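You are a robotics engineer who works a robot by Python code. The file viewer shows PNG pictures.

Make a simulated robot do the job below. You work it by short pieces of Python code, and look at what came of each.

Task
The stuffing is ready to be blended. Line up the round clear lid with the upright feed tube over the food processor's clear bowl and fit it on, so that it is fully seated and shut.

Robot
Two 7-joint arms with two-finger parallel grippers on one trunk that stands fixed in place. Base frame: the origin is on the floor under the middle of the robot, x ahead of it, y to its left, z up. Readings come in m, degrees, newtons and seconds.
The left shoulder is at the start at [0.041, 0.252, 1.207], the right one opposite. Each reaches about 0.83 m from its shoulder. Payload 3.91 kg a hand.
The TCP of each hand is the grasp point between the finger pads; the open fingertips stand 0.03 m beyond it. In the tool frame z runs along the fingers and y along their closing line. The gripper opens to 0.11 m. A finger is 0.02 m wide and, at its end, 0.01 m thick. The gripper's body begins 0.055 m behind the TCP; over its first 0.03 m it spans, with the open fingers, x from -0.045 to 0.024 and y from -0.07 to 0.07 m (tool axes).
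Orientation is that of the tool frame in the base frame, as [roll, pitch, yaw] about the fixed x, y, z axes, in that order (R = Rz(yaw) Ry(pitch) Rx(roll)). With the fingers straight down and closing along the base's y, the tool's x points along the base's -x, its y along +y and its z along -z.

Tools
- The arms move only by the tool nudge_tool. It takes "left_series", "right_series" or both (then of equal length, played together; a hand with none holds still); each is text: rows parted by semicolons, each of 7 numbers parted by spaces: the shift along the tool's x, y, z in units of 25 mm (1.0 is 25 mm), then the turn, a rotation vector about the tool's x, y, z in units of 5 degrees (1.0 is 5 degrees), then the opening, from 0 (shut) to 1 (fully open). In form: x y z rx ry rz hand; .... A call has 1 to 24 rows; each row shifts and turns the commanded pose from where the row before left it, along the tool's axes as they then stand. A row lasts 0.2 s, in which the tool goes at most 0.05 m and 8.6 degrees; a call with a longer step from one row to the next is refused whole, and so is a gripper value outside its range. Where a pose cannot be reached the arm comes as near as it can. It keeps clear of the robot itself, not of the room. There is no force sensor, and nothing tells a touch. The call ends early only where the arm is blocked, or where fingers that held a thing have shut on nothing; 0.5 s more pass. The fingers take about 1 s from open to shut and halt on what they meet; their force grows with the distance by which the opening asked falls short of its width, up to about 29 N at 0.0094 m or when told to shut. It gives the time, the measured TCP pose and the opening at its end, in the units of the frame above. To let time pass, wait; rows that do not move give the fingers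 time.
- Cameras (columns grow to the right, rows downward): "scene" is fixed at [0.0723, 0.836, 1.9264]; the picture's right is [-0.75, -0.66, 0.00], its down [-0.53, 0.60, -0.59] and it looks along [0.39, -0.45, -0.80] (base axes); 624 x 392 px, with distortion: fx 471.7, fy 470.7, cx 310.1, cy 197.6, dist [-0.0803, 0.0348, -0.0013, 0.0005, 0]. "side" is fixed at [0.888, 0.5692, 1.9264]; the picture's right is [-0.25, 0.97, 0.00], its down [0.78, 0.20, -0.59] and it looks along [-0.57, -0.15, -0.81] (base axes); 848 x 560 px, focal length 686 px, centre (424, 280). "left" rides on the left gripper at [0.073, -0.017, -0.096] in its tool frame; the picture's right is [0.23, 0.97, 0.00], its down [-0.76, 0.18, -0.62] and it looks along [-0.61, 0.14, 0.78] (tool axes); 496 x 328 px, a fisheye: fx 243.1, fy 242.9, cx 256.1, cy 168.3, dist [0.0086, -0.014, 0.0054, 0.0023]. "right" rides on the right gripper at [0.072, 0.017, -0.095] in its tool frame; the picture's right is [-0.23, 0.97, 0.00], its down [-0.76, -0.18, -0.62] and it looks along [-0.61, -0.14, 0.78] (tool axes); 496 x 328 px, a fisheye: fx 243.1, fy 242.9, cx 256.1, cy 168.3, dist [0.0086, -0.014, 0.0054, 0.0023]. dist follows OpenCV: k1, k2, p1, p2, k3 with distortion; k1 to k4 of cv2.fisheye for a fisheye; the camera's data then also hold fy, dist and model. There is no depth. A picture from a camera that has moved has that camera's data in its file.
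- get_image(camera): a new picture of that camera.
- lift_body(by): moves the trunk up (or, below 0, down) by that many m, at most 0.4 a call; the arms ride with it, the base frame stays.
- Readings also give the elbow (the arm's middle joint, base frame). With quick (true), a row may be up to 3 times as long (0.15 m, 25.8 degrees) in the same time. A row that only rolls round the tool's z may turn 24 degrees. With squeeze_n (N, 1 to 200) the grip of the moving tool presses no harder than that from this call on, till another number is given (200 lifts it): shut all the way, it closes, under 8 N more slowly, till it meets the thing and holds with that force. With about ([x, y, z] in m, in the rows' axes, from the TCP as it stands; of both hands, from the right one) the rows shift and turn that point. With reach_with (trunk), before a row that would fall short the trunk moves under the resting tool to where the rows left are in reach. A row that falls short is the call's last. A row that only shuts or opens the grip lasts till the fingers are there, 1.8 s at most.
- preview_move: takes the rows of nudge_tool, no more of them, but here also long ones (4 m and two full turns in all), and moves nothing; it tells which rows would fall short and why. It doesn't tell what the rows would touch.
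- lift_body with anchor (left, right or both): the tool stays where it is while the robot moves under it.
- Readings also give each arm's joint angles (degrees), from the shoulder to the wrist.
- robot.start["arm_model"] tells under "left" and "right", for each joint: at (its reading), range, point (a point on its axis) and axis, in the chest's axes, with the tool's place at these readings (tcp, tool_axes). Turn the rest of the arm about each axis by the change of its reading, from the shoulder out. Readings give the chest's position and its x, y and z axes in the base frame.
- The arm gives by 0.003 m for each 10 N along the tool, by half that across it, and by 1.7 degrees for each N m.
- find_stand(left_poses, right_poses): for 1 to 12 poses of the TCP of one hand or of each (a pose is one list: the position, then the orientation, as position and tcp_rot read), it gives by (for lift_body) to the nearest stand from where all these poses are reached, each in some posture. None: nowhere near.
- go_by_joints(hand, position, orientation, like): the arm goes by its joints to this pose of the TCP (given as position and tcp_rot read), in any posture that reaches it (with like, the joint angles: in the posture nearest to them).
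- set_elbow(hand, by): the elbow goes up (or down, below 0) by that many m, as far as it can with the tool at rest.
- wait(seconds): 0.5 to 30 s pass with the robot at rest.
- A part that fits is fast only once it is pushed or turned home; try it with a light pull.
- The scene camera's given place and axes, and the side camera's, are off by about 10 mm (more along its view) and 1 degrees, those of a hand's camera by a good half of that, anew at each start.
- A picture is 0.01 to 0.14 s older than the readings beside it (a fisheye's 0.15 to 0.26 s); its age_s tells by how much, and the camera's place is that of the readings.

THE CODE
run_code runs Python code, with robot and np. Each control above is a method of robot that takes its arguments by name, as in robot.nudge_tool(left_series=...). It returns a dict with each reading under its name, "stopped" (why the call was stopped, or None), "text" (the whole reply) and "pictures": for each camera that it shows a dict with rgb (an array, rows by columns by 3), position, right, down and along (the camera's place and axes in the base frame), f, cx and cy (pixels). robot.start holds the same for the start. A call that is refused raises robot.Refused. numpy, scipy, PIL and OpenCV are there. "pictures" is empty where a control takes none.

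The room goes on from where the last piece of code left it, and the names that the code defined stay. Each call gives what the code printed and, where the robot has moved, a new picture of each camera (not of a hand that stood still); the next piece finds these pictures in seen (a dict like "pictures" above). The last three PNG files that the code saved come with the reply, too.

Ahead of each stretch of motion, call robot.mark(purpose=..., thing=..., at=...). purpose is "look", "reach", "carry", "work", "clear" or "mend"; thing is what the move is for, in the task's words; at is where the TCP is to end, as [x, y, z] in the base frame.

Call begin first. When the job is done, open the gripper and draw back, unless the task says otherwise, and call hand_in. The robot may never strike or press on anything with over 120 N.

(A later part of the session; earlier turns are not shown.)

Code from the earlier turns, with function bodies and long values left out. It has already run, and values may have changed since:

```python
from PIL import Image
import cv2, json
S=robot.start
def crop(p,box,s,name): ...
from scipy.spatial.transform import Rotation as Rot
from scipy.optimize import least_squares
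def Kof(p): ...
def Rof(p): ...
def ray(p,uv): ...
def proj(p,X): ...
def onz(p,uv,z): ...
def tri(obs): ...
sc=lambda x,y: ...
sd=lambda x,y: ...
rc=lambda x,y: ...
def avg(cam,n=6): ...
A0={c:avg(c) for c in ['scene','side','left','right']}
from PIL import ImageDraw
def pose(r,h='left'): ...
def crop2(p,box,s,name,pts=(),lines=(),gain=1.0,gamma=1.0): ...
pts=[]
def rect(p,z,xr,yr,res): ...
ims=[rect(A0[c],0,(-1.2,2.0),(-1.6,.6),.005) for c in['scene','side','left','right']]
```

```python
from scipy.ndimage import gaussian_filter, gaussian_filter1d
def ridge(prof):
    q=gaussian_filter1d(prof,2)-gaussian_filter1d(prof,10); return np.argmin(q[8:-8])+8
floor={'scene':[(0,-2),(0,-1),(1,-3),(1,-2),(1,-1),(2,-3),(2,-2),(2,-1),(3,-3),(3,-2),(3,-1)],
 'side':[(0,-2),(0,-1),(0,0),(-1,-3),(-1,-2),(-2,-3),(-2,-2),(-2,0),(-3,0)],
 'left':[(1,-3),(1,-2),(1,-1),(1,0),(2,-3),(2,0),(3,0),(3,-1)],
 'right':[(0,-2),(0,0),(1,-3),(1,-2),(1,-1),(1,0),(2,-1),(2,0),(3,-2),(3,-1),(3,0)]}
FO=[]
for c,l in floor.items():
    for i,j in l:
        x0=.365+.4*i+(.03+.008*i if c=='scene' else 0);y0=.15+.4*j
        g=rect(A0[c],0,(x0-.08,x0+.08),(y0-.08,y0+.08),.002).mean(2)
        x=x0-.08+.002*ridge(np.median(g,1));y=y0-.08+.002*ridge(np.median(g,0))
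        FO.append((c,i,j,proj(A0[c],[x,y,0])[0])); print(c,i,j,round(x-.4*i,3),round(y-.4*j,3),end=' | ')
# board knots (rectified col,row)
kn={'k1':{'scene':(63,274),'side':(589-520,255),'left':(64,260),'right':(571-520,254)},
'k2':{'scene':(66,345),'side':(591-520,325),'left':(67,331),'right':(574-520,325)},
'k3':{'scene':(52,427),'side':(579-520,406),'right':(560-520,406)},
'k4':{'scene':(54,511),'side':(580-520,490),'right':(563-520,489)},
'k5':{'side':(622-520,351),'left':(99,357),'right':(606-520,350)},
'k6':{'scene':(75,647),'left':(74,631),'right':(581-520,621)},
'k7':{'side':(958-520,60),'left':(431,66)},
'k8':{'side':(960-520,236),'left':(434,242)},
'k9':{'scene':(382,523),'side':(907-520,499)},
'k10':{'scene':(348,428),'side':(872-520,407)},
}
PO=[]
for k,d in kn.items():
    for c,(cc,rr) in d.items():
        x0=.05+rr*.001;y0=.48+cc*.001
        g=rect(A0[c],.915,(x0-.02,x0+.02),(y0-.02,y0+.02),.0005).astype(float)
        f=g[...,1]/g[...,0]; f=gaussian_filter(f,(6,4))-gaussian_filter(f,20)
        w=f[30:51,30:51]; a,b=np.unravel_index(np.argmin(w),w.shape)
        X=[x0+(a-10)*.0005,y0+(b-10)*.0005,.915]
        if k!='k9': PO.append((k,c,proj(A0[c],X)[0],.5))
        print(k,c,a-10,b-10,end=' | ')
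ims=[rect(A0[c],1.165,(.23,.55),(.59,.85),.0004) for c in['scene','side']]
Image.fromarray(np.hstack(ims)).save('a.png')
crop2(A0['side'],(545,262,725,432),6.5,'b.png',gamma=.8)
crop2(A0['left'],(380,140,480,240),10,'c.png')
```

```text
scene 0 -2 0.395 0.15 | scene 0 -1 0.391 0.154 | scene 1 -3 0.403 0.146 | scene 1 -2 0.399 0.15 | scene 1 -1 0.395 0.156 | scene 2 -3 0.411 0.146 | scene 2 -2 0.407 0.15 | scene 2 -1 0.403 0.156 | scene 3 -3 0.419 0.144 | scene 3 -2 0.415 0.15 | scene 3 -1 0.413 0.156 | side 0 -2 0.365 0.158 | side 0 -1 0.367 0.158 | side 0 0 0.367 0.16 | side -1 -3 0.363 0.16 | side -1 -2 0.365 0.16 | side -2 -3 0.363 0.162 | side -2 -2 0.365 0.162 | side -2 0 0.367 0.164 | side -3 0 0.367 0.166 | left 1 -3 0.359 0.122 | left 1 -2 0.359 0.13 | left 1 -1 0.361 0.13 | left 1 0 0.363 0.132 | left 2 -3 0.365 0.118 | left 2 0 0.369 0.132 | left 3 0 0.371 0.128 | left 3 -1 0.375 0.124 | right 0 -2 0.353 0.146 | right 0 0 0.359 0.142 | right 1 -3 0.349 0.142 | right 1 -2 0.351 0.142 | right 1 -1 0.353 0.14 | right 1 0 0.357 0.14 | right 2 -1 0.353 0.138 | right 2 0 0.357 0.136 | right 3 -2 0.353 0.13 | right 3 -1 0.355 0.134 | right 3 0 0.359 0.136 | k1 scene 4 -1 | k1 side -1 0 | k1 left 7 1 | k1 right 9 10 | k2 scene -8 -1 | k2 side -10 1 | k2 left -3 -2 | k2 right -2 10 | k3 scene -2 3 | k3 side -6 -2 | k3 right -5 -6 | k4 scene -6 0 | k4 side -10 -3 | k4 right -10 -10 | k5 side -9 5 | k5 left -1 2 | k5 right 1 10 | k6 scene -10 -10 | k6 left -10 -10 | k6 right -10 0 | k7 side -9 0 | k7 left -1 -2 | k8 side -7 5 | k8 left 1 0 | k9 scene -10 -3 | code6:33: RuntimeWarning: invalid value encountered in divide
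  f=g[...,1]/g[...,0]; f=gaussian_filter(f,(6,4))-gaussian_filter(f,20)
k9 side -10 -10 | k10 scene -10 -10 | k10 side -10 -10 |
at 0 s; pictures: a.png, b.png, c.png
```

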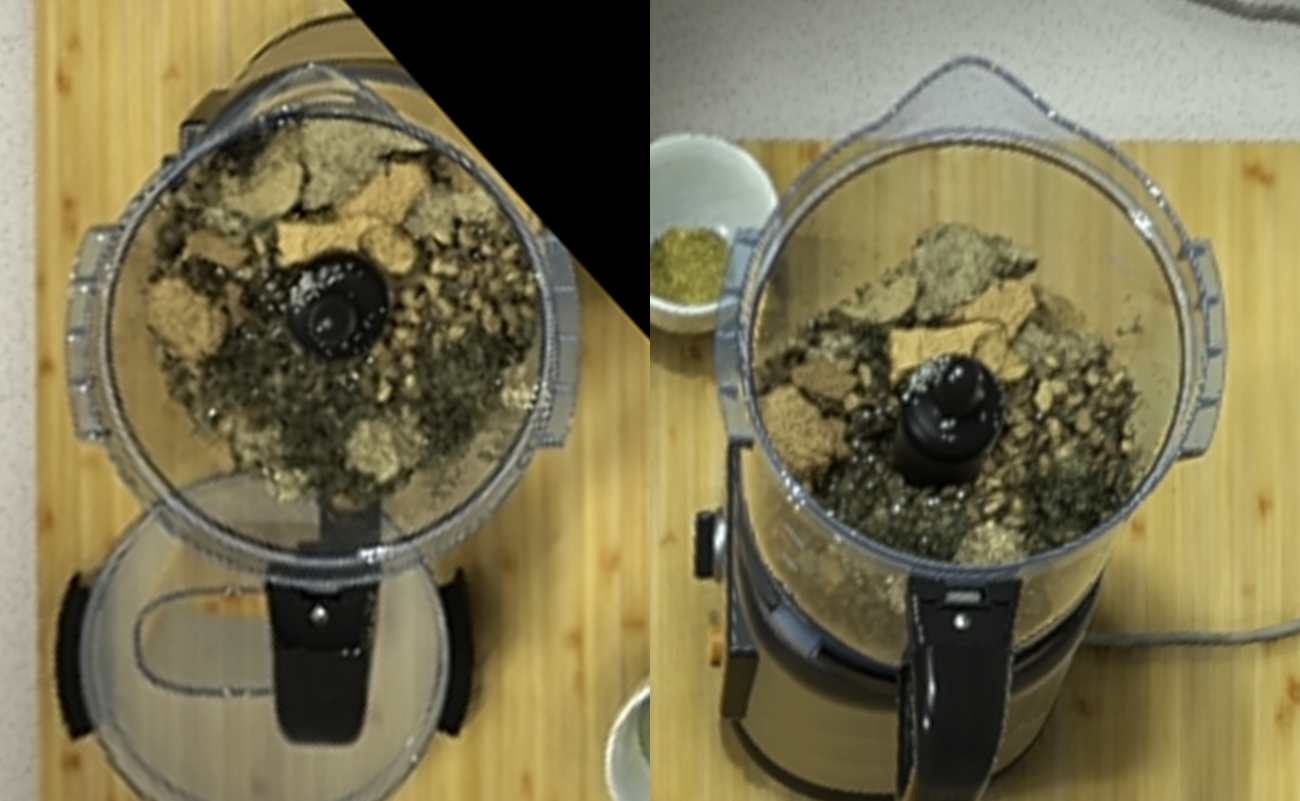

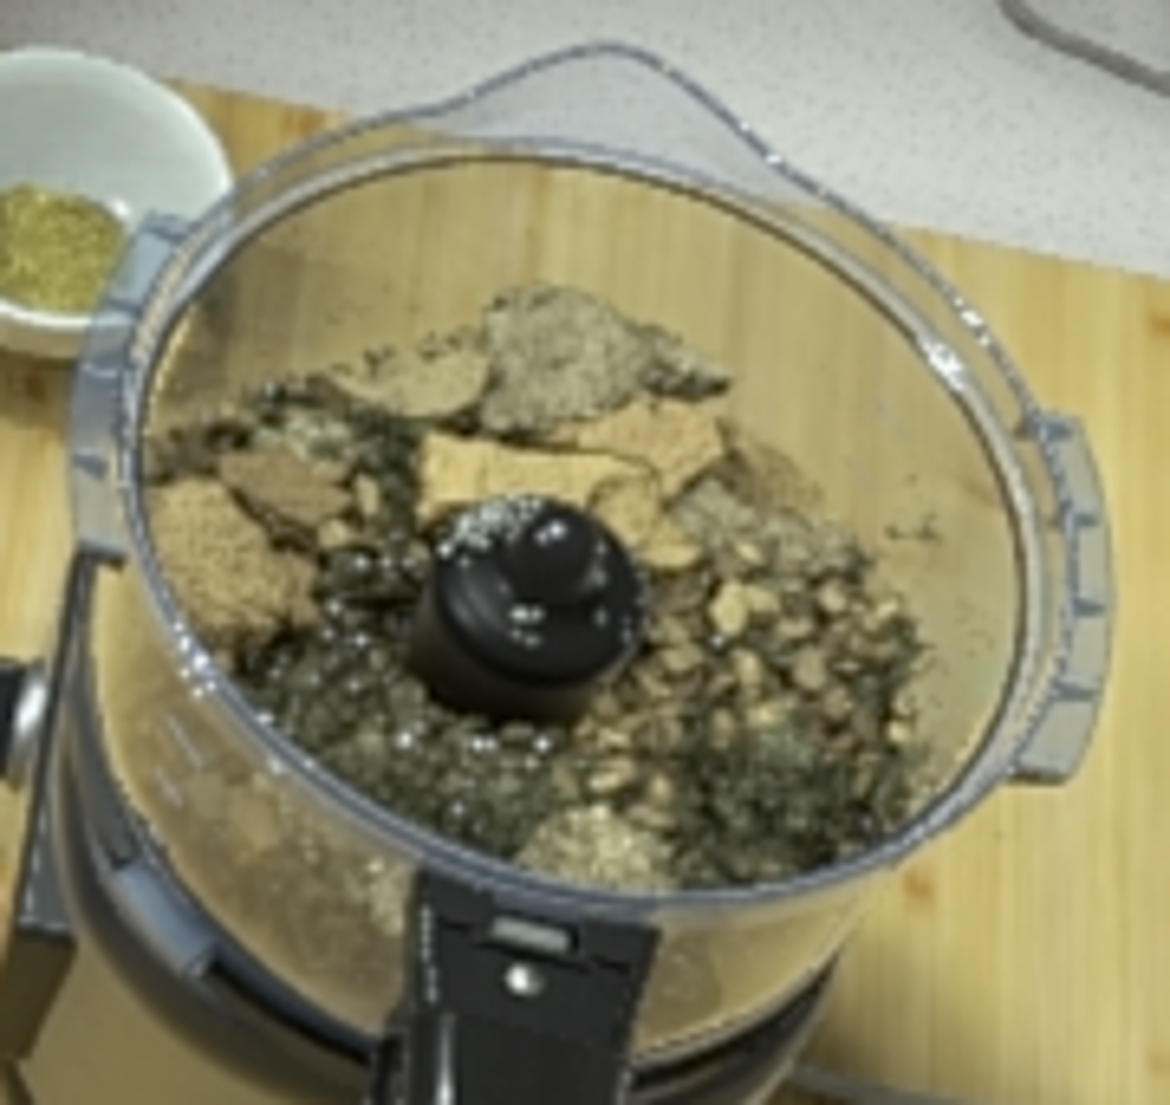

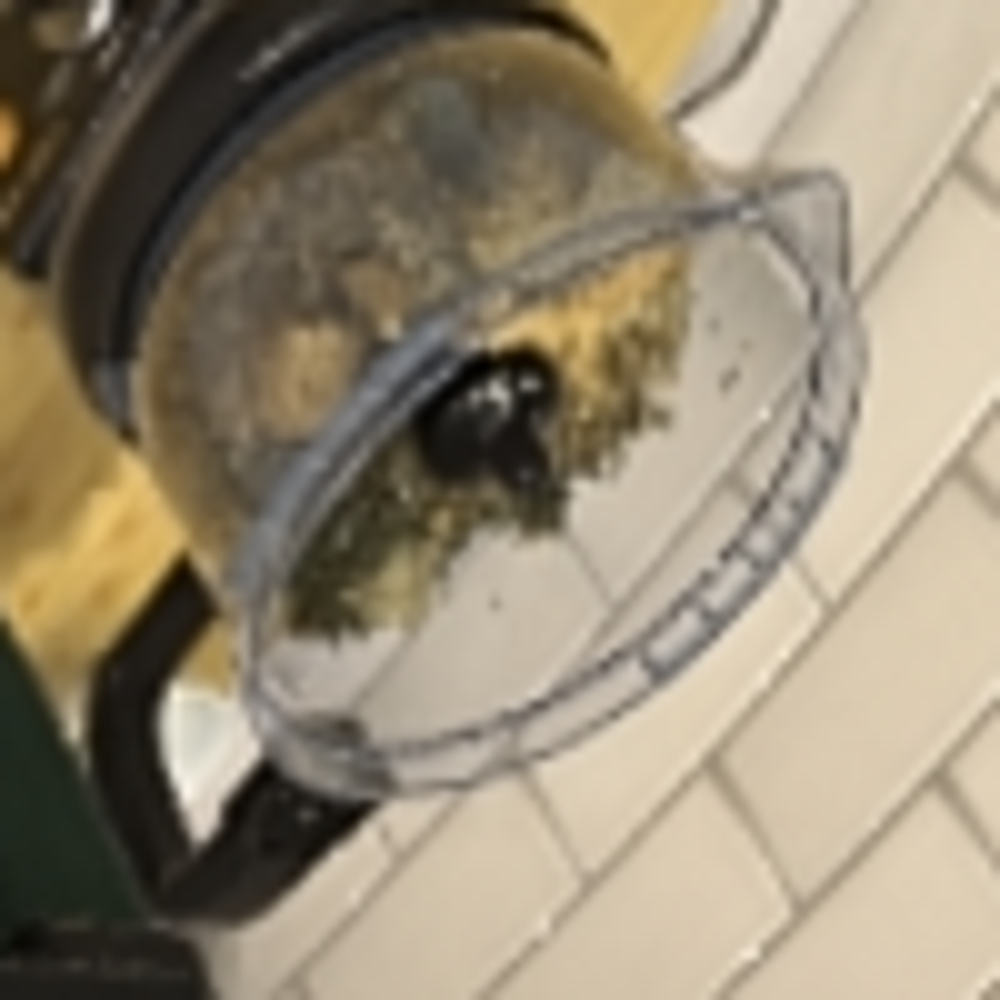

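```python
V={c+'0':dict(A0[c],cam=c) for c in A0}
cams=['scene','side','left','right']
def corr(p,th):
    q=dict(p);R=Rof(p);q['position']=p['position']+R@th[:3];R2=R@Rot.from_rotvec(th[3:]).as_matrix()
    q['right'],q['down'],q['along']=R2.T; return q
PO=[]  # name, view, uv, sigma ; names beginning with k lie on the board
for k,d in kn.items():
    if k=='k9':continue
    for c,(cc,rr) in d.items(): PO.append((k,c+'0',proj(A0[c],[.05+rr*.001,.48+cc*.001,.915])[0],1.0))
rb=lambda c,x,y:proj(A0[c],[.23+y*.0004,.59+(x-(650 if c=='side' else 0))*.0004,1.165])[0]
cu=lambda box,s:(lambda x,y:np.array((box[0]+x/s-.5,box[1]+y/s-.5)))
lc=cu((380,140),10)
PO+=[('screw','scene0',rb('scene',319,615),.4),('screw','side0',rb('side',961,621),.4),
 ('bspout','scene0',rb('scene',315,66),.6),('bspout','side0',rb('side',968,60),.6),('bspout','left0',lc(835,180),.6),
 ('l1','scene0',rb('scene',565,444),.7),('l1','side0',rb('side',1203,453),.7),
 ('l2','scene0',rb('scene',86,230),.7),('l2','side0',rb('side',736,230),.7),
 ('spin','scene0',rb('scene',330,326),.6),('spin','side0',rb('side',962,379),.8),('spin','left0',lc(537,480),1)]
# known points: finger tip centres
KO=[]
f4=cu((50,0),4);f7=cu((440,20),7);f25=cu((0,0),2.5)
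tl,Rl=pose(S,'left');tr,Rr_=pose(S,'right')
KO+=[(tr+Rr_@[-.009,.059,.03],'side0',f4(529,514),2),(tr+Rr_@[-.009,-.059,.03],'side0',f4(190,451),2),
 (tl+Rl@[-.009,.059,.03],'side0',f4(1169,362),2),(tl+Rl@[-.009,-.059,.03],'side0',f4(820,307),2),
 (tl+Rl@[0,.06,.03],'scene0',f7(194,922),1.5),(tr+Rr_@[0,.06,.03],'scene0',f7(194,420),1.5),
 (tl+Rl@[0,.055,.03],'left0',f25(829,390),2),(tl+Rl@[0,-.055,.03],'left0',f25(416,305),2)]
CO={c:np.zeros(6) for c in cams}
def BA(verbose=True):
    global CO,PTS,ZB,CV
    names=sorted({o[0] for o in PO}); idx={n:i for i,n in enumerate(names)}
    CV={k:corr(v,CO[v['cam']]) for k,v in V.items()}
    X0=np.array([tri([(CV[o[1]],o[2]) for o in PO if o[0]==n])[0] for n in names])
    isb=np.array([n[0]=='k' for n in names])
    G={}
    for k in V:
        a=[o for o in PO if o[1]==k];b=[o for o in KO if o[1]==k];f=[o for o in FO if o[0]+'0'==k]
        if not(a or b or f):continue
        G[k]=([idx[o[0]] for o in a],np.array([o[0] for o in b]).reshape(-1,3),np.array([[o[1],o[2]] for o in f]).reshape(-1,2),
              np.array([o[2] for o in a]+[o[2] for o in b]+[o[3] for o in f]),np.array([o[3] for o in a]+[o[3] for o in b]+[.4]*len(f)),[o[0] for o in a]+['K']*len(b)+['F']*len(f))
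    def res(x,show=False):
        th={c:x[6*i:6*i+6] for i,c in enumerate(cams)};fx,fy,fs,fa,zb=x[24:29];X=x[29:].reshape(-1,3);r=[]
        for c in cams:
            s=1 if c in('scene','side') else .55
            r+=[th[c][:3]/(np.array([.006,.006,.012])*s),th[c][3:]/(np.radians(.6)*s)]
        r+=[(X[isb,2]-zb)/.0003,[fa/.005]]
        for k,(ii,KX,F,uv,sg,nm) in G.items():
            FX=np.c_[fx+fs*(F[:,0]-fa*F[:,1]),fy+fs*(F[:,1]+fa*F[:,0]),0*F[:,0]]
            e=proj(corr(V[k],th[V[k]['cam']]),np.vstack([X[ii],KX,FX]))-uv
            if show: print(k,'rms',np.sqrt((e**2).mean()).round(2),[(n,ee.round(1).tolist()) for n,ee in zip(nm,e) if np.abs(ee).max()>1.2])
            r.append((e/sg[:,None]).ravel())
        return np.concatenate(r)
    x0=np.r_[np.concatenate([CO[c] for c in cams]),.365,.15,.4,0,.915,X0.ravel()]
    o=least_squares(res,x0,loss='soft_l1',f_scale=2,x_scale=.001);x=o.x
    CO={c:x[6*i:6*i+6] for i,c in enumerate(cams)};ZB=x[28];PTS=dict(zip(names,x[29:].reshape(-1,3)))
    CV={k:corr(v,CO[v['cam']]) for k,v in V.items()}
    sd_=np.sqrt(np.diag(np.linalg.inv(o.jac.T@o.jac)))
    if verbose:
        res(x,True);print(x[24:29],sd_[24:29])
        for c in cams:print(c,CO[c][:3],np.degrees(CO[c][3:]))
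        for n in names:
            if n[0]!='k':print(n,PTS[n],sd_[29+3*idx[n]:32+3*idx[n]])
BA()
```

```text
scene0 rms 0.3 []
side0 rms 0.47 [('K', [0.6, 1.4]), ('K', [1.8, -1.4])]
left0 rms 0.37 []
right0 rms 0.28 []
[ 0.3516  0.1504  0.4024 -0.0032  0.9274] [0.0024 0.0026 0.0007 0.0028 0.0019]
scene [0.0039 0.0022 0.0005] [-0.4019  0.8692  0.2034]
side [-0.0026 -0.0047  0.0054] [ 0.3062 -0.0682  0.0167]
left [ 0.0001 -0.0011 -0.0034] [0.1618 0.5282 0.0602]
right [ 0.0044  0.0058 -0.0144] [ 0.1764  0.1633 -0.1515]
bspout [0.2415 0.7114 1.1628] [0.0018 0.0023 0.0017]
l1 [0.3952 0.8085 1.1555] [0.0023 0.0027 0.0023]
l2 [0.3067 0.6185 1.1589] [0.0019 0.0021 0.0022]
screw [0.4631 0.7099 1.1552] [0.0021 0.0023 0.0018]
spin [0.3536 0.7132 1.1391] [0.002  0.0024 0.002 ]
at 0 s; pictures: none, as the robot has not moved
```

```python
s10=cu((135,230),10);d7=cu((450,470),7);r12=cu((430,80),12)
tube={'scene0':[s10(*u) for u in[(470,425),(530,372),(600,320),(660,291),(700,285),(750,305),(781,350),(770,405),(730,460),(680,508),(635,547)]],
'side0':[d7(*u) for u in[(437,200),(450,145),(490,110),(560,99),(620,106),(740,133),(830,165),(900,205),(935,270),(928,340),(890,388),(820,400),(720,385),(630,362),(540,330),(470,290),(445,250)]],
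'right0':[r12(*u) for u in[(487,520),(505,455),(560,405),(630,382),(700,385),(728,440),(705,515),(640,550),(560,562),(510,555)]]}
rim={'scene0':[s10(*u) for u in[(440,143),(500,130),(570,124),(640,130),(928,430),(932,470),(108,560),(110,490),(125,420),(145,370),(340,851),(880,630)]],
'side0':[d7(*u) for u in[(215,278),(270,222),(340,172),(420,133),(965,322),(1010,395),(1045,470)]],
'right0':[r12(*u) for u in[(215,352),(280,260),(340,205),(410,165),(550,178),(610,235),(165,680),(205,745),(480,705),(540,630)]]}
def se(q,X):
    c,s=np.cos(q[3]),np.sin(q[3]);d=X[:,:2]-q[:2];u=d@[c,s];v=d@[-s,c]
    k=(np.abs(u/q[4])**q[6]+np.abs(v/q[5])**q[6])**(1/q[6]);return np.hypot(u,v)*(1-1/k)
def fit_tube(tube,q0=[.55,.65,1.02,0,.022,.045,2.8]):
    o=least_squares(lambda q:np.concatenate([se(q,onz(CV[k],u,q[2])) for k,u in tube.items()]),q0);return o.x,o.fun.std()
def fit_circ(rim,q0):
    o=least_squares(lambda q:np.concatenate([np.linalg.norm(onz(CV[k],u,q[2])[:,:2]-q[:2],axis=1)-q[3] for k,u in rim.items()]),q0);return o.x,o.fun.std()
print(fit_tube(tube));print(fit_circ(rim,[.6,.65,.95,.095]))
print('spout',tri([(CV['scene0'],s10(198,207)),(CV['right0'],r12(330,833))]))
print('tab',tri([(CV['side0'],d7(674,85)),(CV['right0'],r12(462,130))]))
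print('clip',tri([(CV['scene0'],s10(948,298)),(CV['side0'],d7(146,272)),(CV['right0'],r12(150,375))]))
print('clip',tri([(CV['scene0'],s10(297,903)),(CV['side0'],d7(1134,527))]))
print('handle end',onz(CV['scene0'],[s10(250,490),s10(360,405)],1.14))
def Rdown(yaw,): return [180,0,yaw]
for y0 in(0,90,180,-90):
    y1=(y0+180+180)%360-180
    a=[.555,.65,1.0]+Rdown(y0);b=[.40,.712,1.22]+Rdown(y1);b2=[.40,.712,1.26]+Rdown(y1)
    print(y0,[robot.find_stand(left_poses=l)['text'] for l in([a],[b],[b2],[a,b,b2])])
```

```text
(array([ 0.5475,  0.648 ,  1.0159, -0.0283,  0.0243,  0.0474,  2.7957]), np.float64(0.001007440300537274))
(array([0.5921, 0.6474, 0.9429, 0.0952]), np.float64(0.0013498483128704763))
spout (array([0.7045, 0.6512, 0.9452]), [array([-0.1, -0.2]), array([-0. , -0.2])])
tab (array([0.4888, 0.6459, 0.9417]), [array([-0.7,  0.6]), array([ 0.3, -0.2])])
clip (array([0.5528, 0.5475, 0.9379]), [array([0.5, 0.5]), array([-0.4,  0.4]), array([0.2, 0.3])])
clip (array([0.5528, 0.7478, 0.9386]), [array([-0.4,  0.2]), array([-0.6, -0.4])])
handle end [[0.5226 0.7193 1.14  ]
 [0.5209 0.6944 1.14  ]]
0 ['by: None', 'by: None', 'by: None', 'by: None']
90 ['by: None', 'by: None', 'by: None', 'by: None']
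180 ['by: None', 'by: None', 'by: None', 'by: None']
-90 ['by: None', 'by: None', 'by: None', 'by: None']
at 0 s; pictures: scene, side
```

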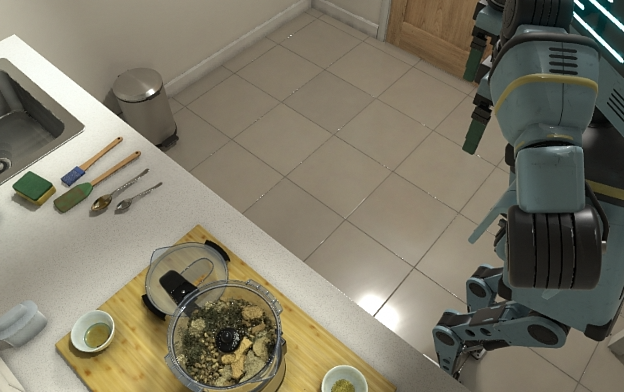

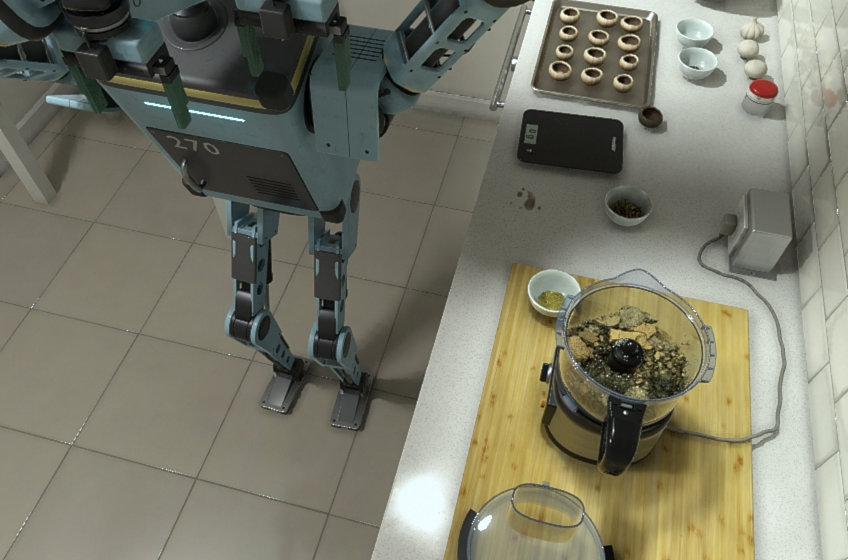

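```python
AM=S['arm_model']
def chest(r): return np.array(r['chest position']),np.array(r['chest axes']).T
def FK(h,q,ch,allp=False):
    m=AM[h];R=np.eye(3);t=np.zeros(3);P=[];Ax=[]
    for i in range(7):
        p=np.array(m['point'][i]);a=np.array(m['axis'][i]);a=a/np.linalg.norm(a)
        P.append(R@p+t);Ax.append(R@a)
        Ri=cv2.Rodrigues(a*np.radians(q[i]-m['at'][i]))[0]
        t=t+R@(p-Ri@p);R=R@Ri
    tcp=ch[0]+ch[1]@(R@m['tcp']+t);Rt=ch[1]@R@np.array(m['tool_axes']).T
    if allp:return tcp,Rt,ch[0]+np.array(P)@ch[1].T,np.array(Ax)@ch[1].T
    return tcp,Rt
ch0=chest(S)
t,R,P,Ax=FK('left',S['left_joint angles'],ch0,True);print(t,R,P,sep='\n')
for e in(2,10,20,30,40,60):
    q=list(S['left_joint angles']);q[3]=e;P=FK('left',q,ch0,True)[2];print(e,np.linalg.norm(P[5]-P[1]))
def IK(h,t,R,ch,q0,marg=2,it=60):
    rg=np.array(AM[h]['range']);lo=rg[:,0]+marg;hi=rg[:,1]-marg;q=np.clip(np.array(q0,float),lo,hi)
    for k in range(it):
        tt,RR,P,Ax=FK(h,q,ch,True);e=np.r_[t-tt,.2*cv2.Rodrigues(R@RR.T)[0].ravel()]
        if np.linalg.norm(e)<2e-4:break
        J=np.vstack([np.cross(Ax,tt-P).T,.2*Ax.T])
        for _ in range(2):
            dq=np.degrees(J.T@np.linalg.solve(J@J.T+(1e-5+.02*np.linalg.norm(e))*np.eye(6),e))
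            bad=((q<=lo)&(dq<0))|((q>=hi)&(dq>0))
            if not bad.any():break
            J[:,bad]=0
        q=np.clip(q+dq*min(1,25/(np.abs(dq).max()+1e-9)),lo,hi)
    return q,np.linalg.norm(e)
eul=lambda R:Rot.from_matrix(R).as_euler('xyz',degrees=True).round(2).tolist()
Rz=lambda a:Rot.from_euler('z',a,degrees=True).as_matrix()
Rx=lambda a:Rot.from_euler('x',a,degrees=True).as_matrix()
Ry=lambda a:Rot.from_euler('y',a,degrees=True).as_matrix()
print(robot.find_stand(left_poses=[S['left_position']+S['left_tcp_rot']]).keys())
for p in([.1994,.2233,1.393],[.35,.6,1.2],[.38,.66,1.22],[.39,.69,1.22],[.5,.6,1.0],[.53,.63,1.0]):
    print(p,robot.find_stand(left_poses=[p+[180,0,180]])['text'])
for p in([.5475,.648,1.0],[.398,.712,1.225],[.398,.712,1.26]):
    print(IK('left',np.array(p),Rz(180)@Rx(180),ch0,[90,60,60,30,0,90,0]))
```

```text
[0.1981 0.2242 1.3919]
[[-1.     -0.0001  0.0002]
 [-0.0001  1.     -0.0012]
 [-0.0002 -0.0012 -1.    ]]
[[0.0394 0.1829 1.2069]
 [0.0394 0.2529 1.2069]
 [0.031  0.3194 1.2808]
 [0.028  0.457  1.4712]
 [0.085  0.3908 1.5252]
 [0.198  0.2245 1.5819]
 [0.198  0.2244 1.5269]]
2 0.6409379111484992
10 0.6427932362255504
20 0.6407158667670613
30 0.6337699731060225
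40 0.6220086128893122
60 0.5844354174054723
dict_keys(['stopped', 'text', 'by', 'pictures'])
[0.1994, 0.2233, 1.393] by: 0.0
[0.35, 0.6, 1.2] by: 0.0
[0.38, 0.66, 1.22] by: 0.0
[0.39, 0.69, 1.22] by: 0.0
[0.5, 0.6, 1.0] by: -0.1
[0.53, 0.63, 1.0] by: -0.1
(array([107.2034,  33.2583,  96.4985,   9.6469,  84.4487,  87.8906,
       137.1323]), np.float64(0.0007253594741019189))
(array([134.8348,  27.8009,  82.7568,  42.3631,  69.9722, 103.1891,
       106.0028]), np.float64(9.217598606368884e-06))
(array([139.4093,  31.2122,  81.8853,  32.5859,  68.0417, 107.0932,
       110.9556]), np.float64(4.9352797038514694e-06))
at 0 s; pictures: scene, side
```

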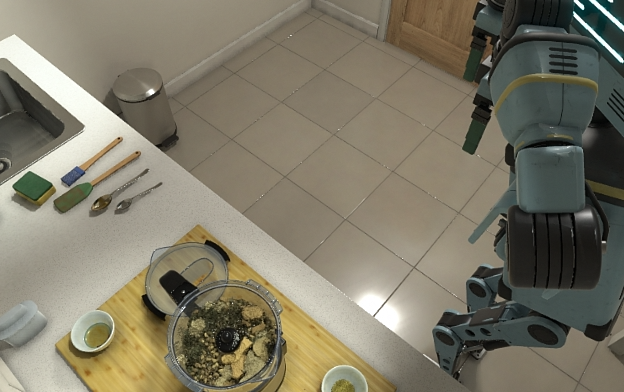

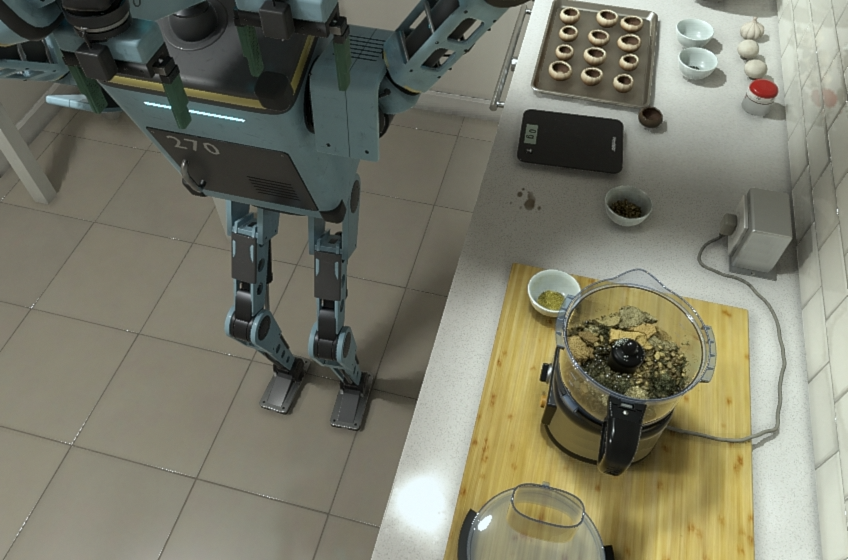

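```python
import time
t0=time.time()
Rh=np.array([[0,0,1],[0,1,0],[-1,0,0.]])
for z in(1.3,1.2,1.1,1.0,.9,.8):
    out=[]
    for x in np.arange(.82,1.1,.02):
        b=robot.find_stand(left_poses=[[float(x),.3,z]+eul(Rh@Ry(1))])['by'];out.append((round(float(x),2),b))
        if b is None:break
    print(z,out,round(time.time()-t0))
    if time.time()-t0>60:break
```

```text
1.3 [(0.82, 0.0), (0.84, None)] 0
1.2 [(0.82, -0.1), (0.84, -0.1), (0.86, -0.1), (0.88, None)] 1
1.1 [(0.82, -0.2), (0.84, -0.2), (0.86, -0.2), (0.88, None)] 1
1.0 [(0.82, -0.3), (0.84, -0.3), (0.86, -0.3), (0.88, -0.3), (0.9, -0.3), (0.92, None)] 2
0.9 [(0.82, -0.4), (0.84, -0.4), (0.86, -0.4), (0.88, -0.4), (0.9, -0.4), (0.92, -0.4), (0.94, None)] 3
0.8 [(0.82, -0.4), (0.84, -0.4), (0.86, -0.4), (0.88, -0.4), (0.9, -0.4), (0.92, -0.4), (0.94, -0.4), (0.96, None)] 4
at 0 s; pictures: scene, side
```

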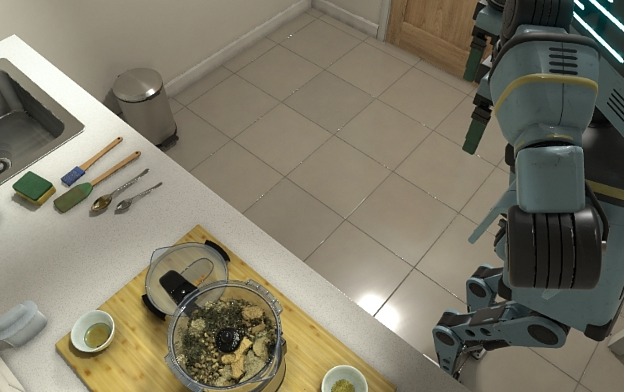

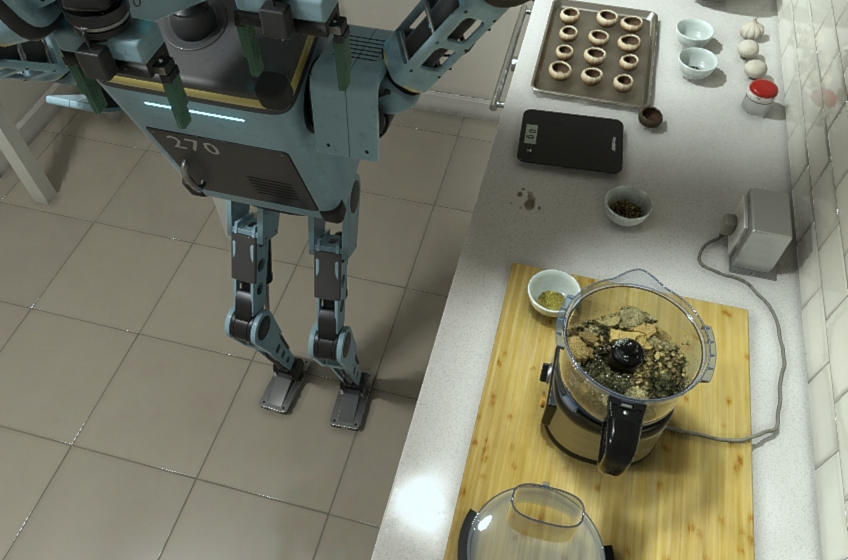

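```python
def rows(p0,R0,wps,g):
    out=[]
    for i,(p,R) in enumerate(wps):
        d=R0.T@(np.array(p)-p0)/.025;w=np.degrees(Rot.from_matrix(R0.T@R).as_rotvec())/5
        out.append(' '.join('%.4f'%v for v in[*d,*w,g[i] if np.ndim(g) else g]));p0,R0=np.array(p),R
    return '; '.join(out)
def Rt(yaw,tilt=0): return Rz(yaw)@Rx(180)@Ry(-tilt)  # tilt>0: wrist leans to the camera side
for z,by in((1.207,0),(1.107,-.1),(1.007,-.2),(1.55,.05),(1.55,0)):
    lo,hi=.6,1.0
    for _ in range(8):
        x=(lo+hi)/2;b=robot.find_stand(left_poses=[[x,.3,z]+eul(Rh@Ry(1))])['by']
        if b is not None and abs(b)<=abs(by)+.01:lo=x;bb=b
        else:hi=x
    print(z,by,lo,bb)
for dy,tilt in((0,0),(.008,0),(.008,2.5),(.008,5),(.008,8)):
    pk=np.array([.5475,.648-dy,.985]);pl=np.array([.398,.712+dy,1.207])
    w=[([.40,.45,1.25],Rt(235,tilt)),(pk+[-.005,-.02,.08],Rt(270,tilt)),(pk,Rt(270,tilt)),(pk+[-.005,-.04,.08],Rt(270,tilt)),([.47,.57,1.24],Rt(320,tilt)),([.42,.64,1.25],Rt(400,tilt)),(pl+[0,0,.03],Rt(450,tilt)),(pl,Rt(450,tilt))]
    r=robot.preview_move(left_series=rows(tl,Rl,w,1));print(dy,tilt,pk-.19*Rt(270,tilt)[:,2],r['text'])
print(r.keys())
```

```text
1.207 0 0.746875 0.0
1.107 -0.1 0.8046875 -0.1
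1.007 -0.2 0.7937500000000001 -0.2
1.55 0.05 0.73125 0.0
1.55 0 0.73125 0.0
0 0 [0.5475 0.648  1.175 ] every row is in reach
0.008 0 [0.5475 0.64   1.175 ] every row is in reach
0.008 2.5 [0.5475 0.6317 1.1748] every row is in reach
0.008 5 [0.5475 0.6234 1.1743] every row is in reach
0.008 8 [0.5475 0.6136 1.1732] left hand would fall short: row 7 (row 7: the arm is stretched; short by 0.006 m and 3.0 degrees; another posture of the arm reaches the last pose; with reach_with the robot looks for a place from which the rows are in reach)
dict_keys(['stopped', 'text', 'left hand would fall short', 'pictures'])
at 0 s; pictures: scene, side
```

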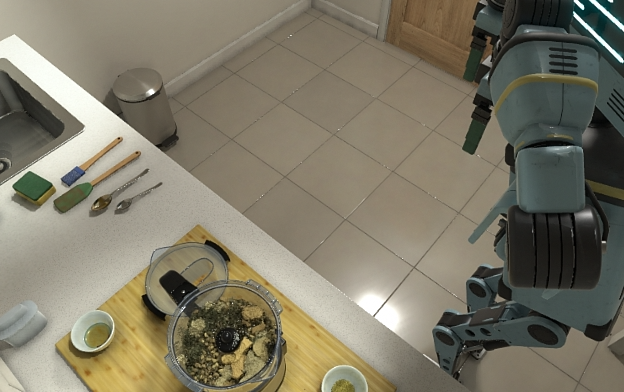

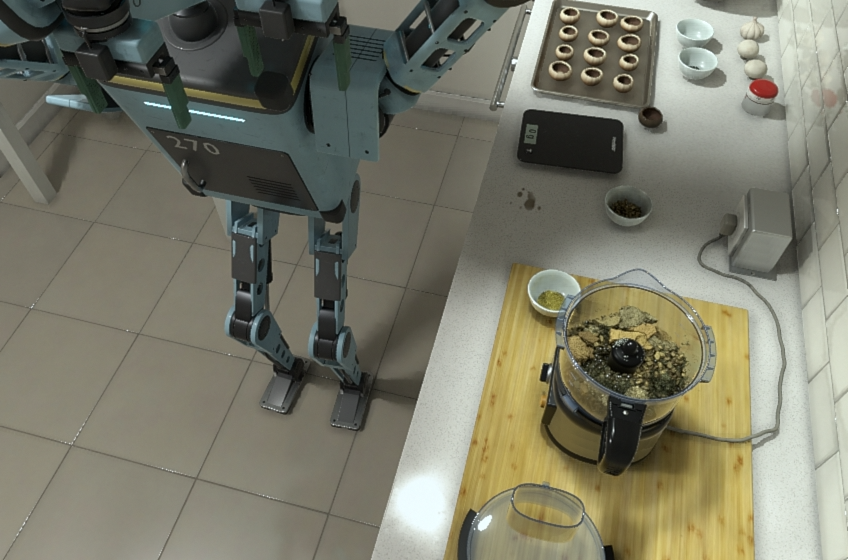

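```python
from scipy.interpolate import PchipInterpolator
from scipy.spatial.transform import RotationSpline
CMD=[tl.copy(),Rl.copy(),1.0];LAST=S
def plan(wps,v=.035,w=7.,nmin=2,start=None):
    p0,R0=(start or CMD)[:2]
    Pp=np.array([p0]+[np.array(p,float) for p,_ in wps]);Rs=Rot.from_matrix([R0]+[R for _,R in wps])
    d=np.maximum(np.linalg.norm(np.diff(Pp,axis=0),axis=1)/v,np.degrees((Rs[:-1].inv()*Rs[1:]).magnitude())/w)+1e-6
    s=np.r_[0,np.cumsum(d)];f=PchipInterpolator(s,Pp);g=RotationSpline(s,Rs)
    n=max(nmin,int(np.ceil(s[-1])))
    while True:
        sp=np.ones(n)
        if n>=4: sp[0]=sp[-1]=.5
        if n>=8: sp[0]=sp[-1]=.35;sp[1]=sp[-2]=.7
        u=np.cumsum(sp)/sp.sum()*s[-1];Q=f(u);RR=g(np.r_[0,u])
        if np.linalg.norm(np.diff(np.vstack([p0,Q]),axis=0),axis=1).max()<min(.049,v*1.25) and np.degrees((RR[:-1].inv()*RR[1:]).magnitude()).max()<8.5:break
        n+=1
    return list(zip(Q,RR[1:].as_matrix()))
def show(r):
    print({k:r[k] for k in r if k.startswith('left') or k in('stopped','time','chest position')})
def play(pl,g=None):
    global LAST
    g=CMD[2] if g is None else g
    gs=np.linspace(CMD[2],g,len(pl)+1)[1:]
    r=robot.nudge_tool(left_series=rows(CMD[0],CMD[1],pl,gs));LAST=r
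    CMD[:]=[np.array(pl[-1][0]),pl[-1][1],g];show(r)
    t,R=pose(r);print('err mm',((t-CMD[0])*1e3).round(1),'deg',np.degrees(Rot.from_matrix(R@CMD[1].T).as_rotvec()).round(2))
    if r['stopped']:print(r['text'])
    return r
TILT=4;YAW=270
pl=plan([([.50,.565,1.19],Rt(YAW,TILT))])
q=S['left_joint angles']
for p,R in pl:
    q,e=IK('left',p,R,ch0,q)
print(len(pl),q,e,FK('left',q,ch0,True)[2][3])
pv=robot.preview_move(left_series=rows(CMD[0],CMD[1],pl,1))['text'];print(pv)
if pv.startswith('every'):
    robot.mark(purpose='reach',thing='feed tube of the clear lid',at=[.5475,.648,.985])
    play(pl,.78)
    V['left1']=dict(avg('left'),cam='left');V['side1']=dict(avg('side'),cam='side');V['scene1']=dict(avg('scene'),cam='scene')
    crop2(V['left1'],(0,0,496,328),2.5,'a.png')
```

```text
15 [-16.8927 132.8162  19.1198  63.648  -53.1351  85.6145 -96.9731] 4.2507145572762505e-06 [0.1976 0.4903 1.3809]
every row is in reach
{'stopped': None, 'time': 3.5, 'left_position': [0.4992, 0.5658, 1.1902], 'left_tcp_rot': [179.8, 4.2, -89.9], 'left_gripper_width': 0.087, 'left_joint angles': [-16.7, 132.7, 18.9, 64.0, -53.4, 85.6, -96.8], 'left_elbow': [0.1978, 0.4873, 1.3806], "left joints allow a turn about the tool's z of": [80.0, -280.0], 'chest position': [0.0207, 0.001, 1.2129]}
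err mm [-0.8  0.8  0.2] deg [0.2  0.2  0.11]
at 3 s; pictures: scene, left, side, a.png
```

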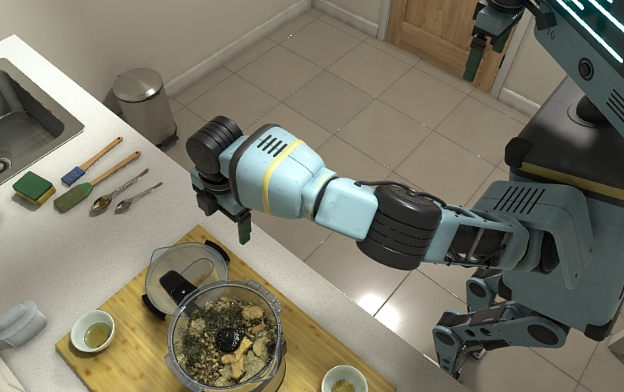

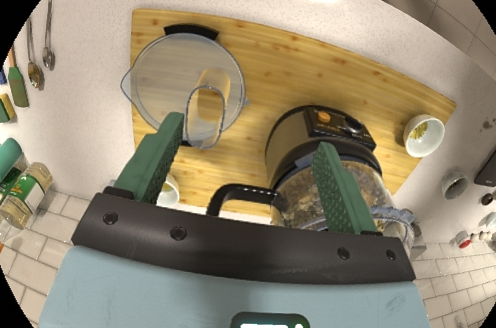

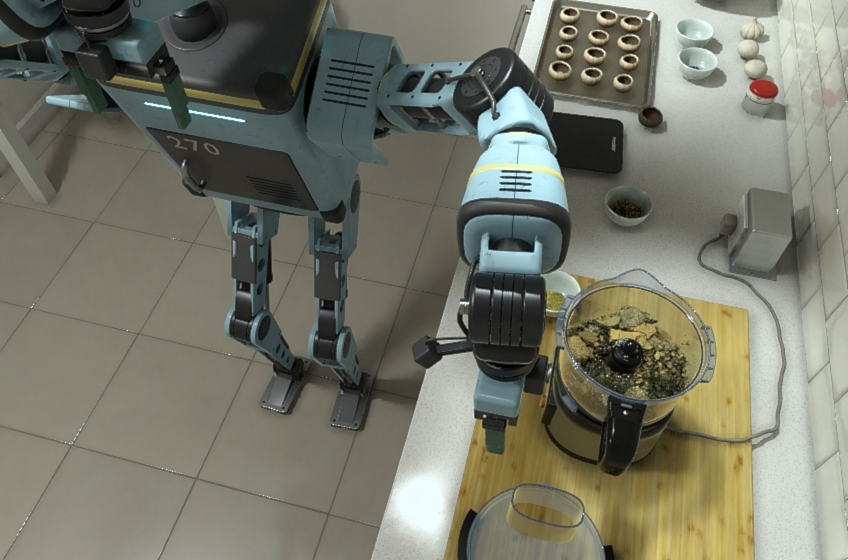

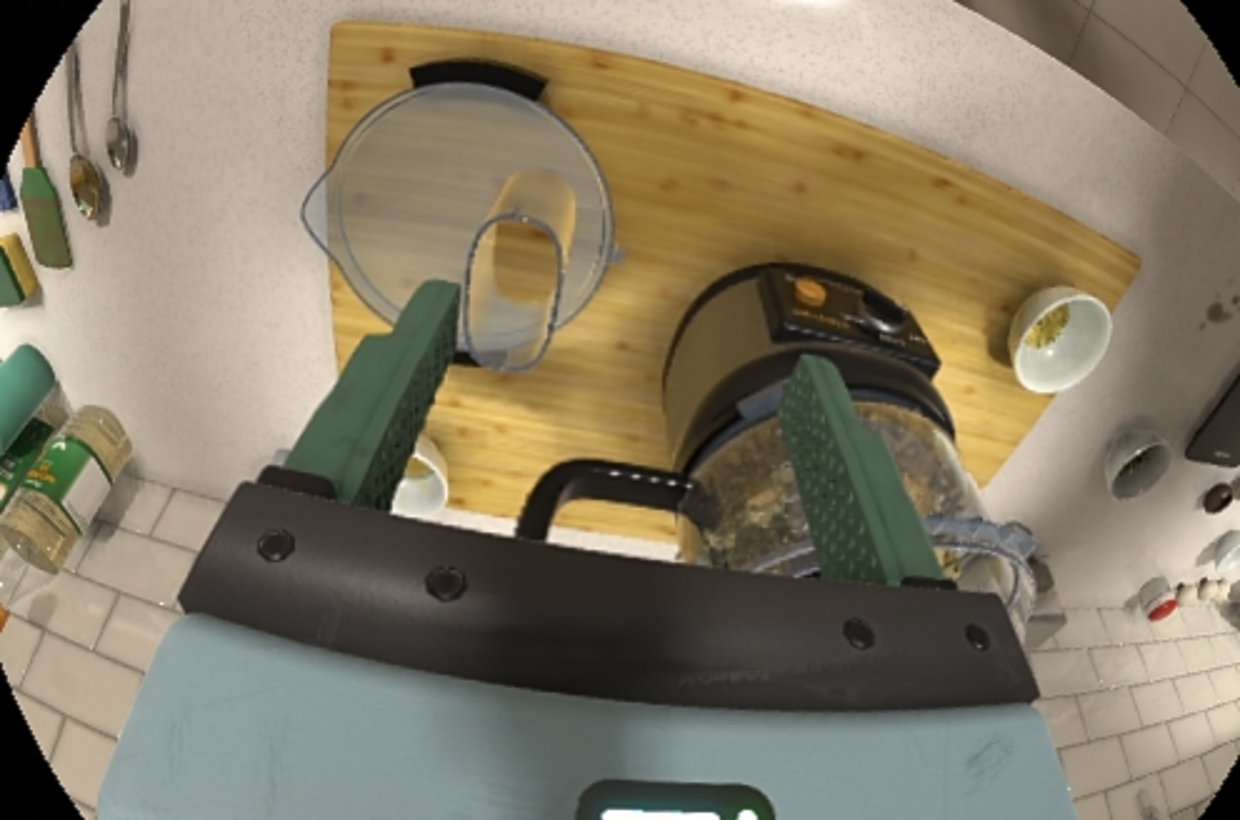

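```python
CV={k:corr(v,CO[v['cam']]) for k,v in V.items()}
def ring(a,b,n,N=40):
    t=np.linspace(0,2*np.pi,N+1);return np.c_[a*np.sign(np.cos(t))*np.abs(np.cos(t))**(2/n),b*np.sign(np.sin(t))*np.abs(np.sin(t))**(2/n)]
SEC=[(.06,.052,.055,3),(.085,.058,.062,3),(.11,.056,.06,3),(.14,.049,.052,3),(.18,.036,.036,2.5),(.25,.04,.04,2.5),(.30,.05,.05,2.5)]
def armrings(q,ch):
    t,R,P,Ax=FK('left',q,ch,True);W=P[5];f=Ax[4]*np.sign(Ax[4]@(P[4]-W));a=Ax[5];b=np.cross(f,a);o=[]
    for s,A,B,n in SEC:o.append(W+f*s+ring(A,B,n)@np.array([a,b]))
    for s in(-.036,.036):o.append(W+a*s+ring(.034,.034,2)@np.array([f,b]))
    for s in(.15,.125):o.append(t-R[:,2]*s+ring(.038,.038,2)@R[:,:2].T)
    for s in(.055,.11):o.append(t-R[:,2]*s+ring(.026,.07,8)@R[:,:2].T)
    for s in(.055,.105):o.append(t-R[:,2]*s-R[:,0]*.04+ring(.018,.018,8)@R[:,:2].T)
    return o
ar=armrings(LAST['left_joint angles'],chest(LAST))
crop2(CV['side1'],(400,30,620,470),2.8,'a.png',lines=ar,gamma=.7)
crop2(CV['scene1'],(170,100,450,280),4.5,'b.png',lines=ar,gamma=.7)
crop2(CV['left1'],(110,10,260,160),7,'c.png')
```

```text
at 3 s; pictures: a.png, b.png, c.png
```

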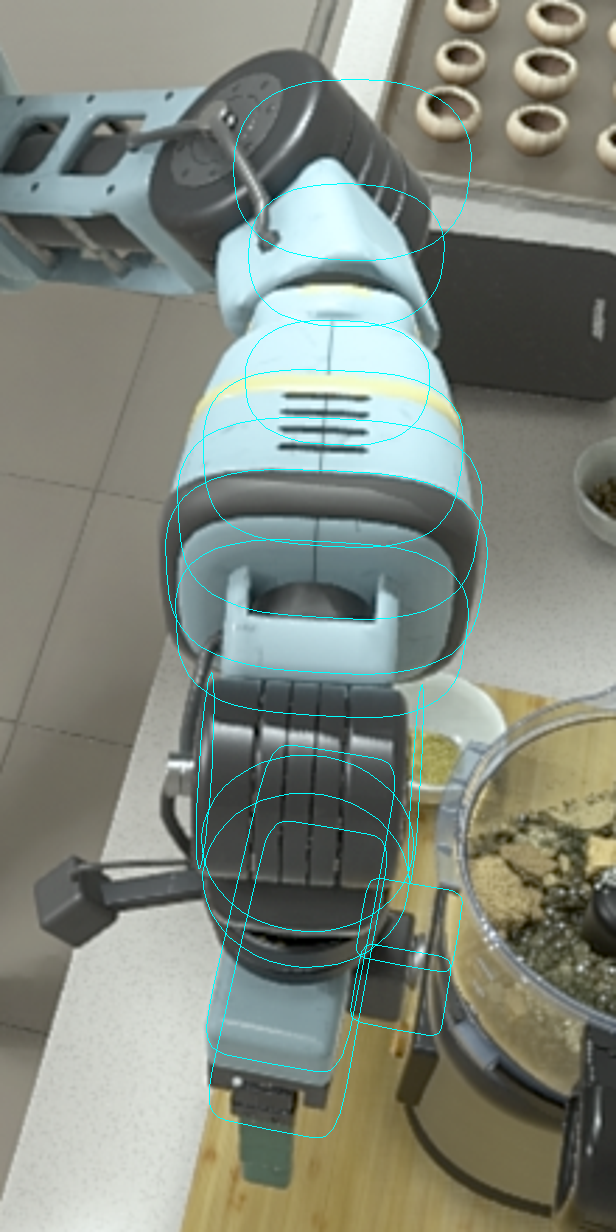

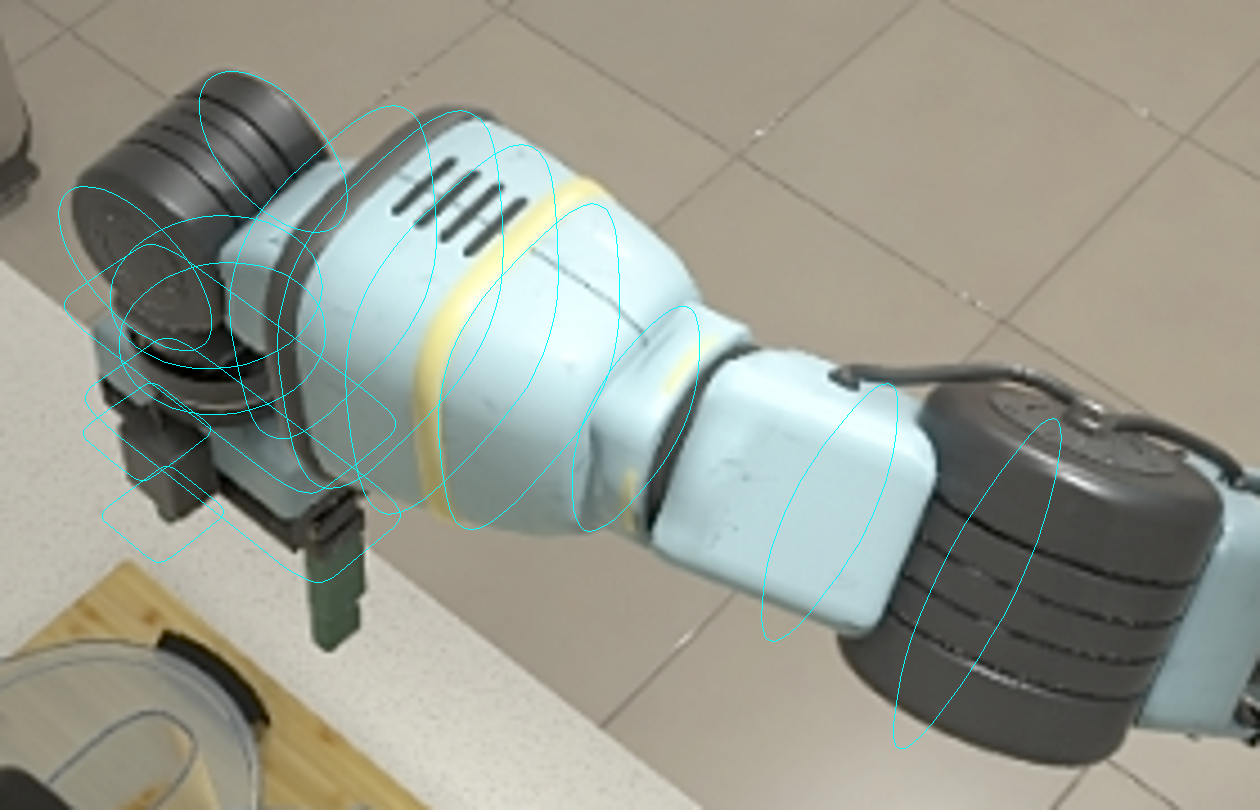

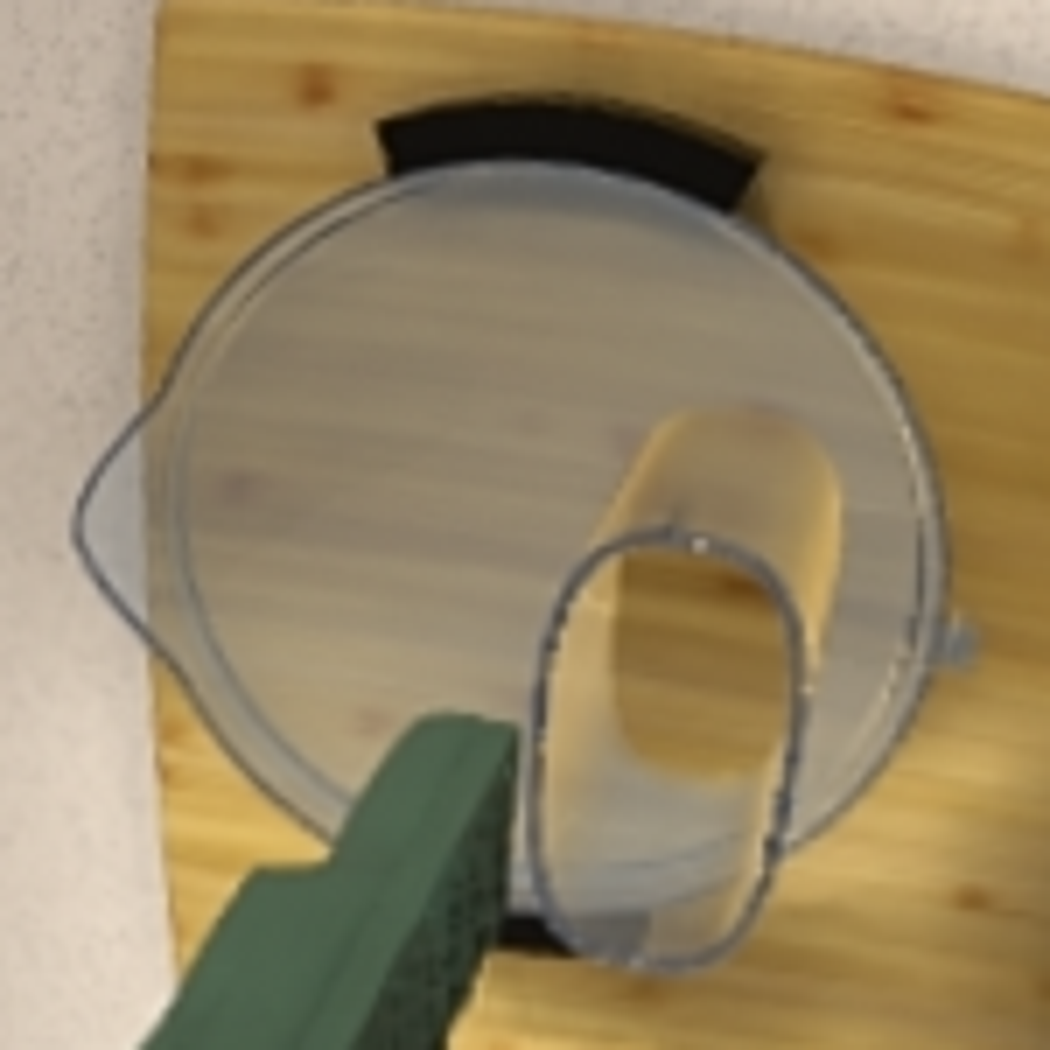

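```python
l7=cu((110,10),7)
def hp(p,z,x,y,hx,hy,res=.001):
    g=rect(p,z,(x-hx,x+hx+res/2),(y-hy,y+hy+res/2),res).astype(np.float32);g=np.log(g[...,1]+10)
    return (gaussian_filter(g,1.5)-gaussian_filter(g,(8,6))).astype(np.float32)
def match(pa,pb,x,y,z,hx=.022,hy=.010,m=8):
    T=hp(pa,z,x,y,hx+m*.001,hy+m*.001)[m:-m,m:-m];I=hp(pb,z,x,y,hx+m*.001,hy+m*.001)
    T=T-T.mean(0)*.7;I=I-I.mean(0)*.7
    c=cv2.matchTemplate(I,T,cv2.TM_CCOEFF_NORMED);a,b=np.unravel_index(c.argmax(),c.shape)
    if not(0<a<c.shape[0]-1 and 0<b<c.shape[1]-1):return None,0
    da=.5*(c[a-1,b]-c[a+1,b])/(c[a-1,b]-2*c[a,b]+c[a+1,b]);db=.5*(c[a,b-1]-c[a,b+1])/(c[a,b-1]-2*c[a,b]+c[a,b+1])
    return np.array([x+(a+da-m)*.001,y+(b+db-m)*.001,z]),c[a,b]
ims=[rect(CV[c],ZB,(.05,.8),(.48,1.0),.001) for c in['scene0','side0','left1']]
Image.fromarray(np.hstack(ims)).save('a.png')
for n in PTS:
    if n[0]=='k':
        print(n,PTS[n],end=' ')
        for k in['scene0','left0','right0','left1']:
            X,c=match(CV['side0'],CV[k],*PTS[n][:2],ZB)
            if c>.6:print(k,((X-PTS[n])[:2]*1e3).round(1),round(float(c),2),end=' ')
        print()
```

```text
k1 [0.2998 0.5421 0.9274] scene0 [ 2.  -0.9] 0.99 left0 [3.5 0.4] 0.9 right0 [3.  6.3] 0.88 
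k10 [0.4522 0.8213 0.9275] scene0 [ 2.4 -1.6] 0.8 left1 [2.  7.1] 0.89 
k2 [0.3696 0.5444 0.9274] scene0 [ 1.6 -1.2] 0.92 left0 [ 3.7 -0.1] 0.93 right0 [3.3 5.9] 0.89 
k3 [0.4501 0.5314 0.9274] scene0 [ 2.3 -0.7] 0.95 right0 [ 1.1 -6.2] 0.75 
k4 [0.533  0.5328 0.9274] scene0 [ 2.3 -0.4] 0.94 right0 [-1.4 -5.7] 0.64 
k5 [0.3951 0.5754 0.9274] left0 [3.4 0.1] 0.92 right0 [3.5 6.2] 0.92 
k6 [0.6645 0.5513 0.9274] 
k7 [0.1073 0.9072 0.9274] left0 [ 3.5 -1.4] 0.86 
k8 [0.2817 0.909  0.9274] left0 [ 3.3 -0.6] 0.94
at 3 s; pictures: a.png
```

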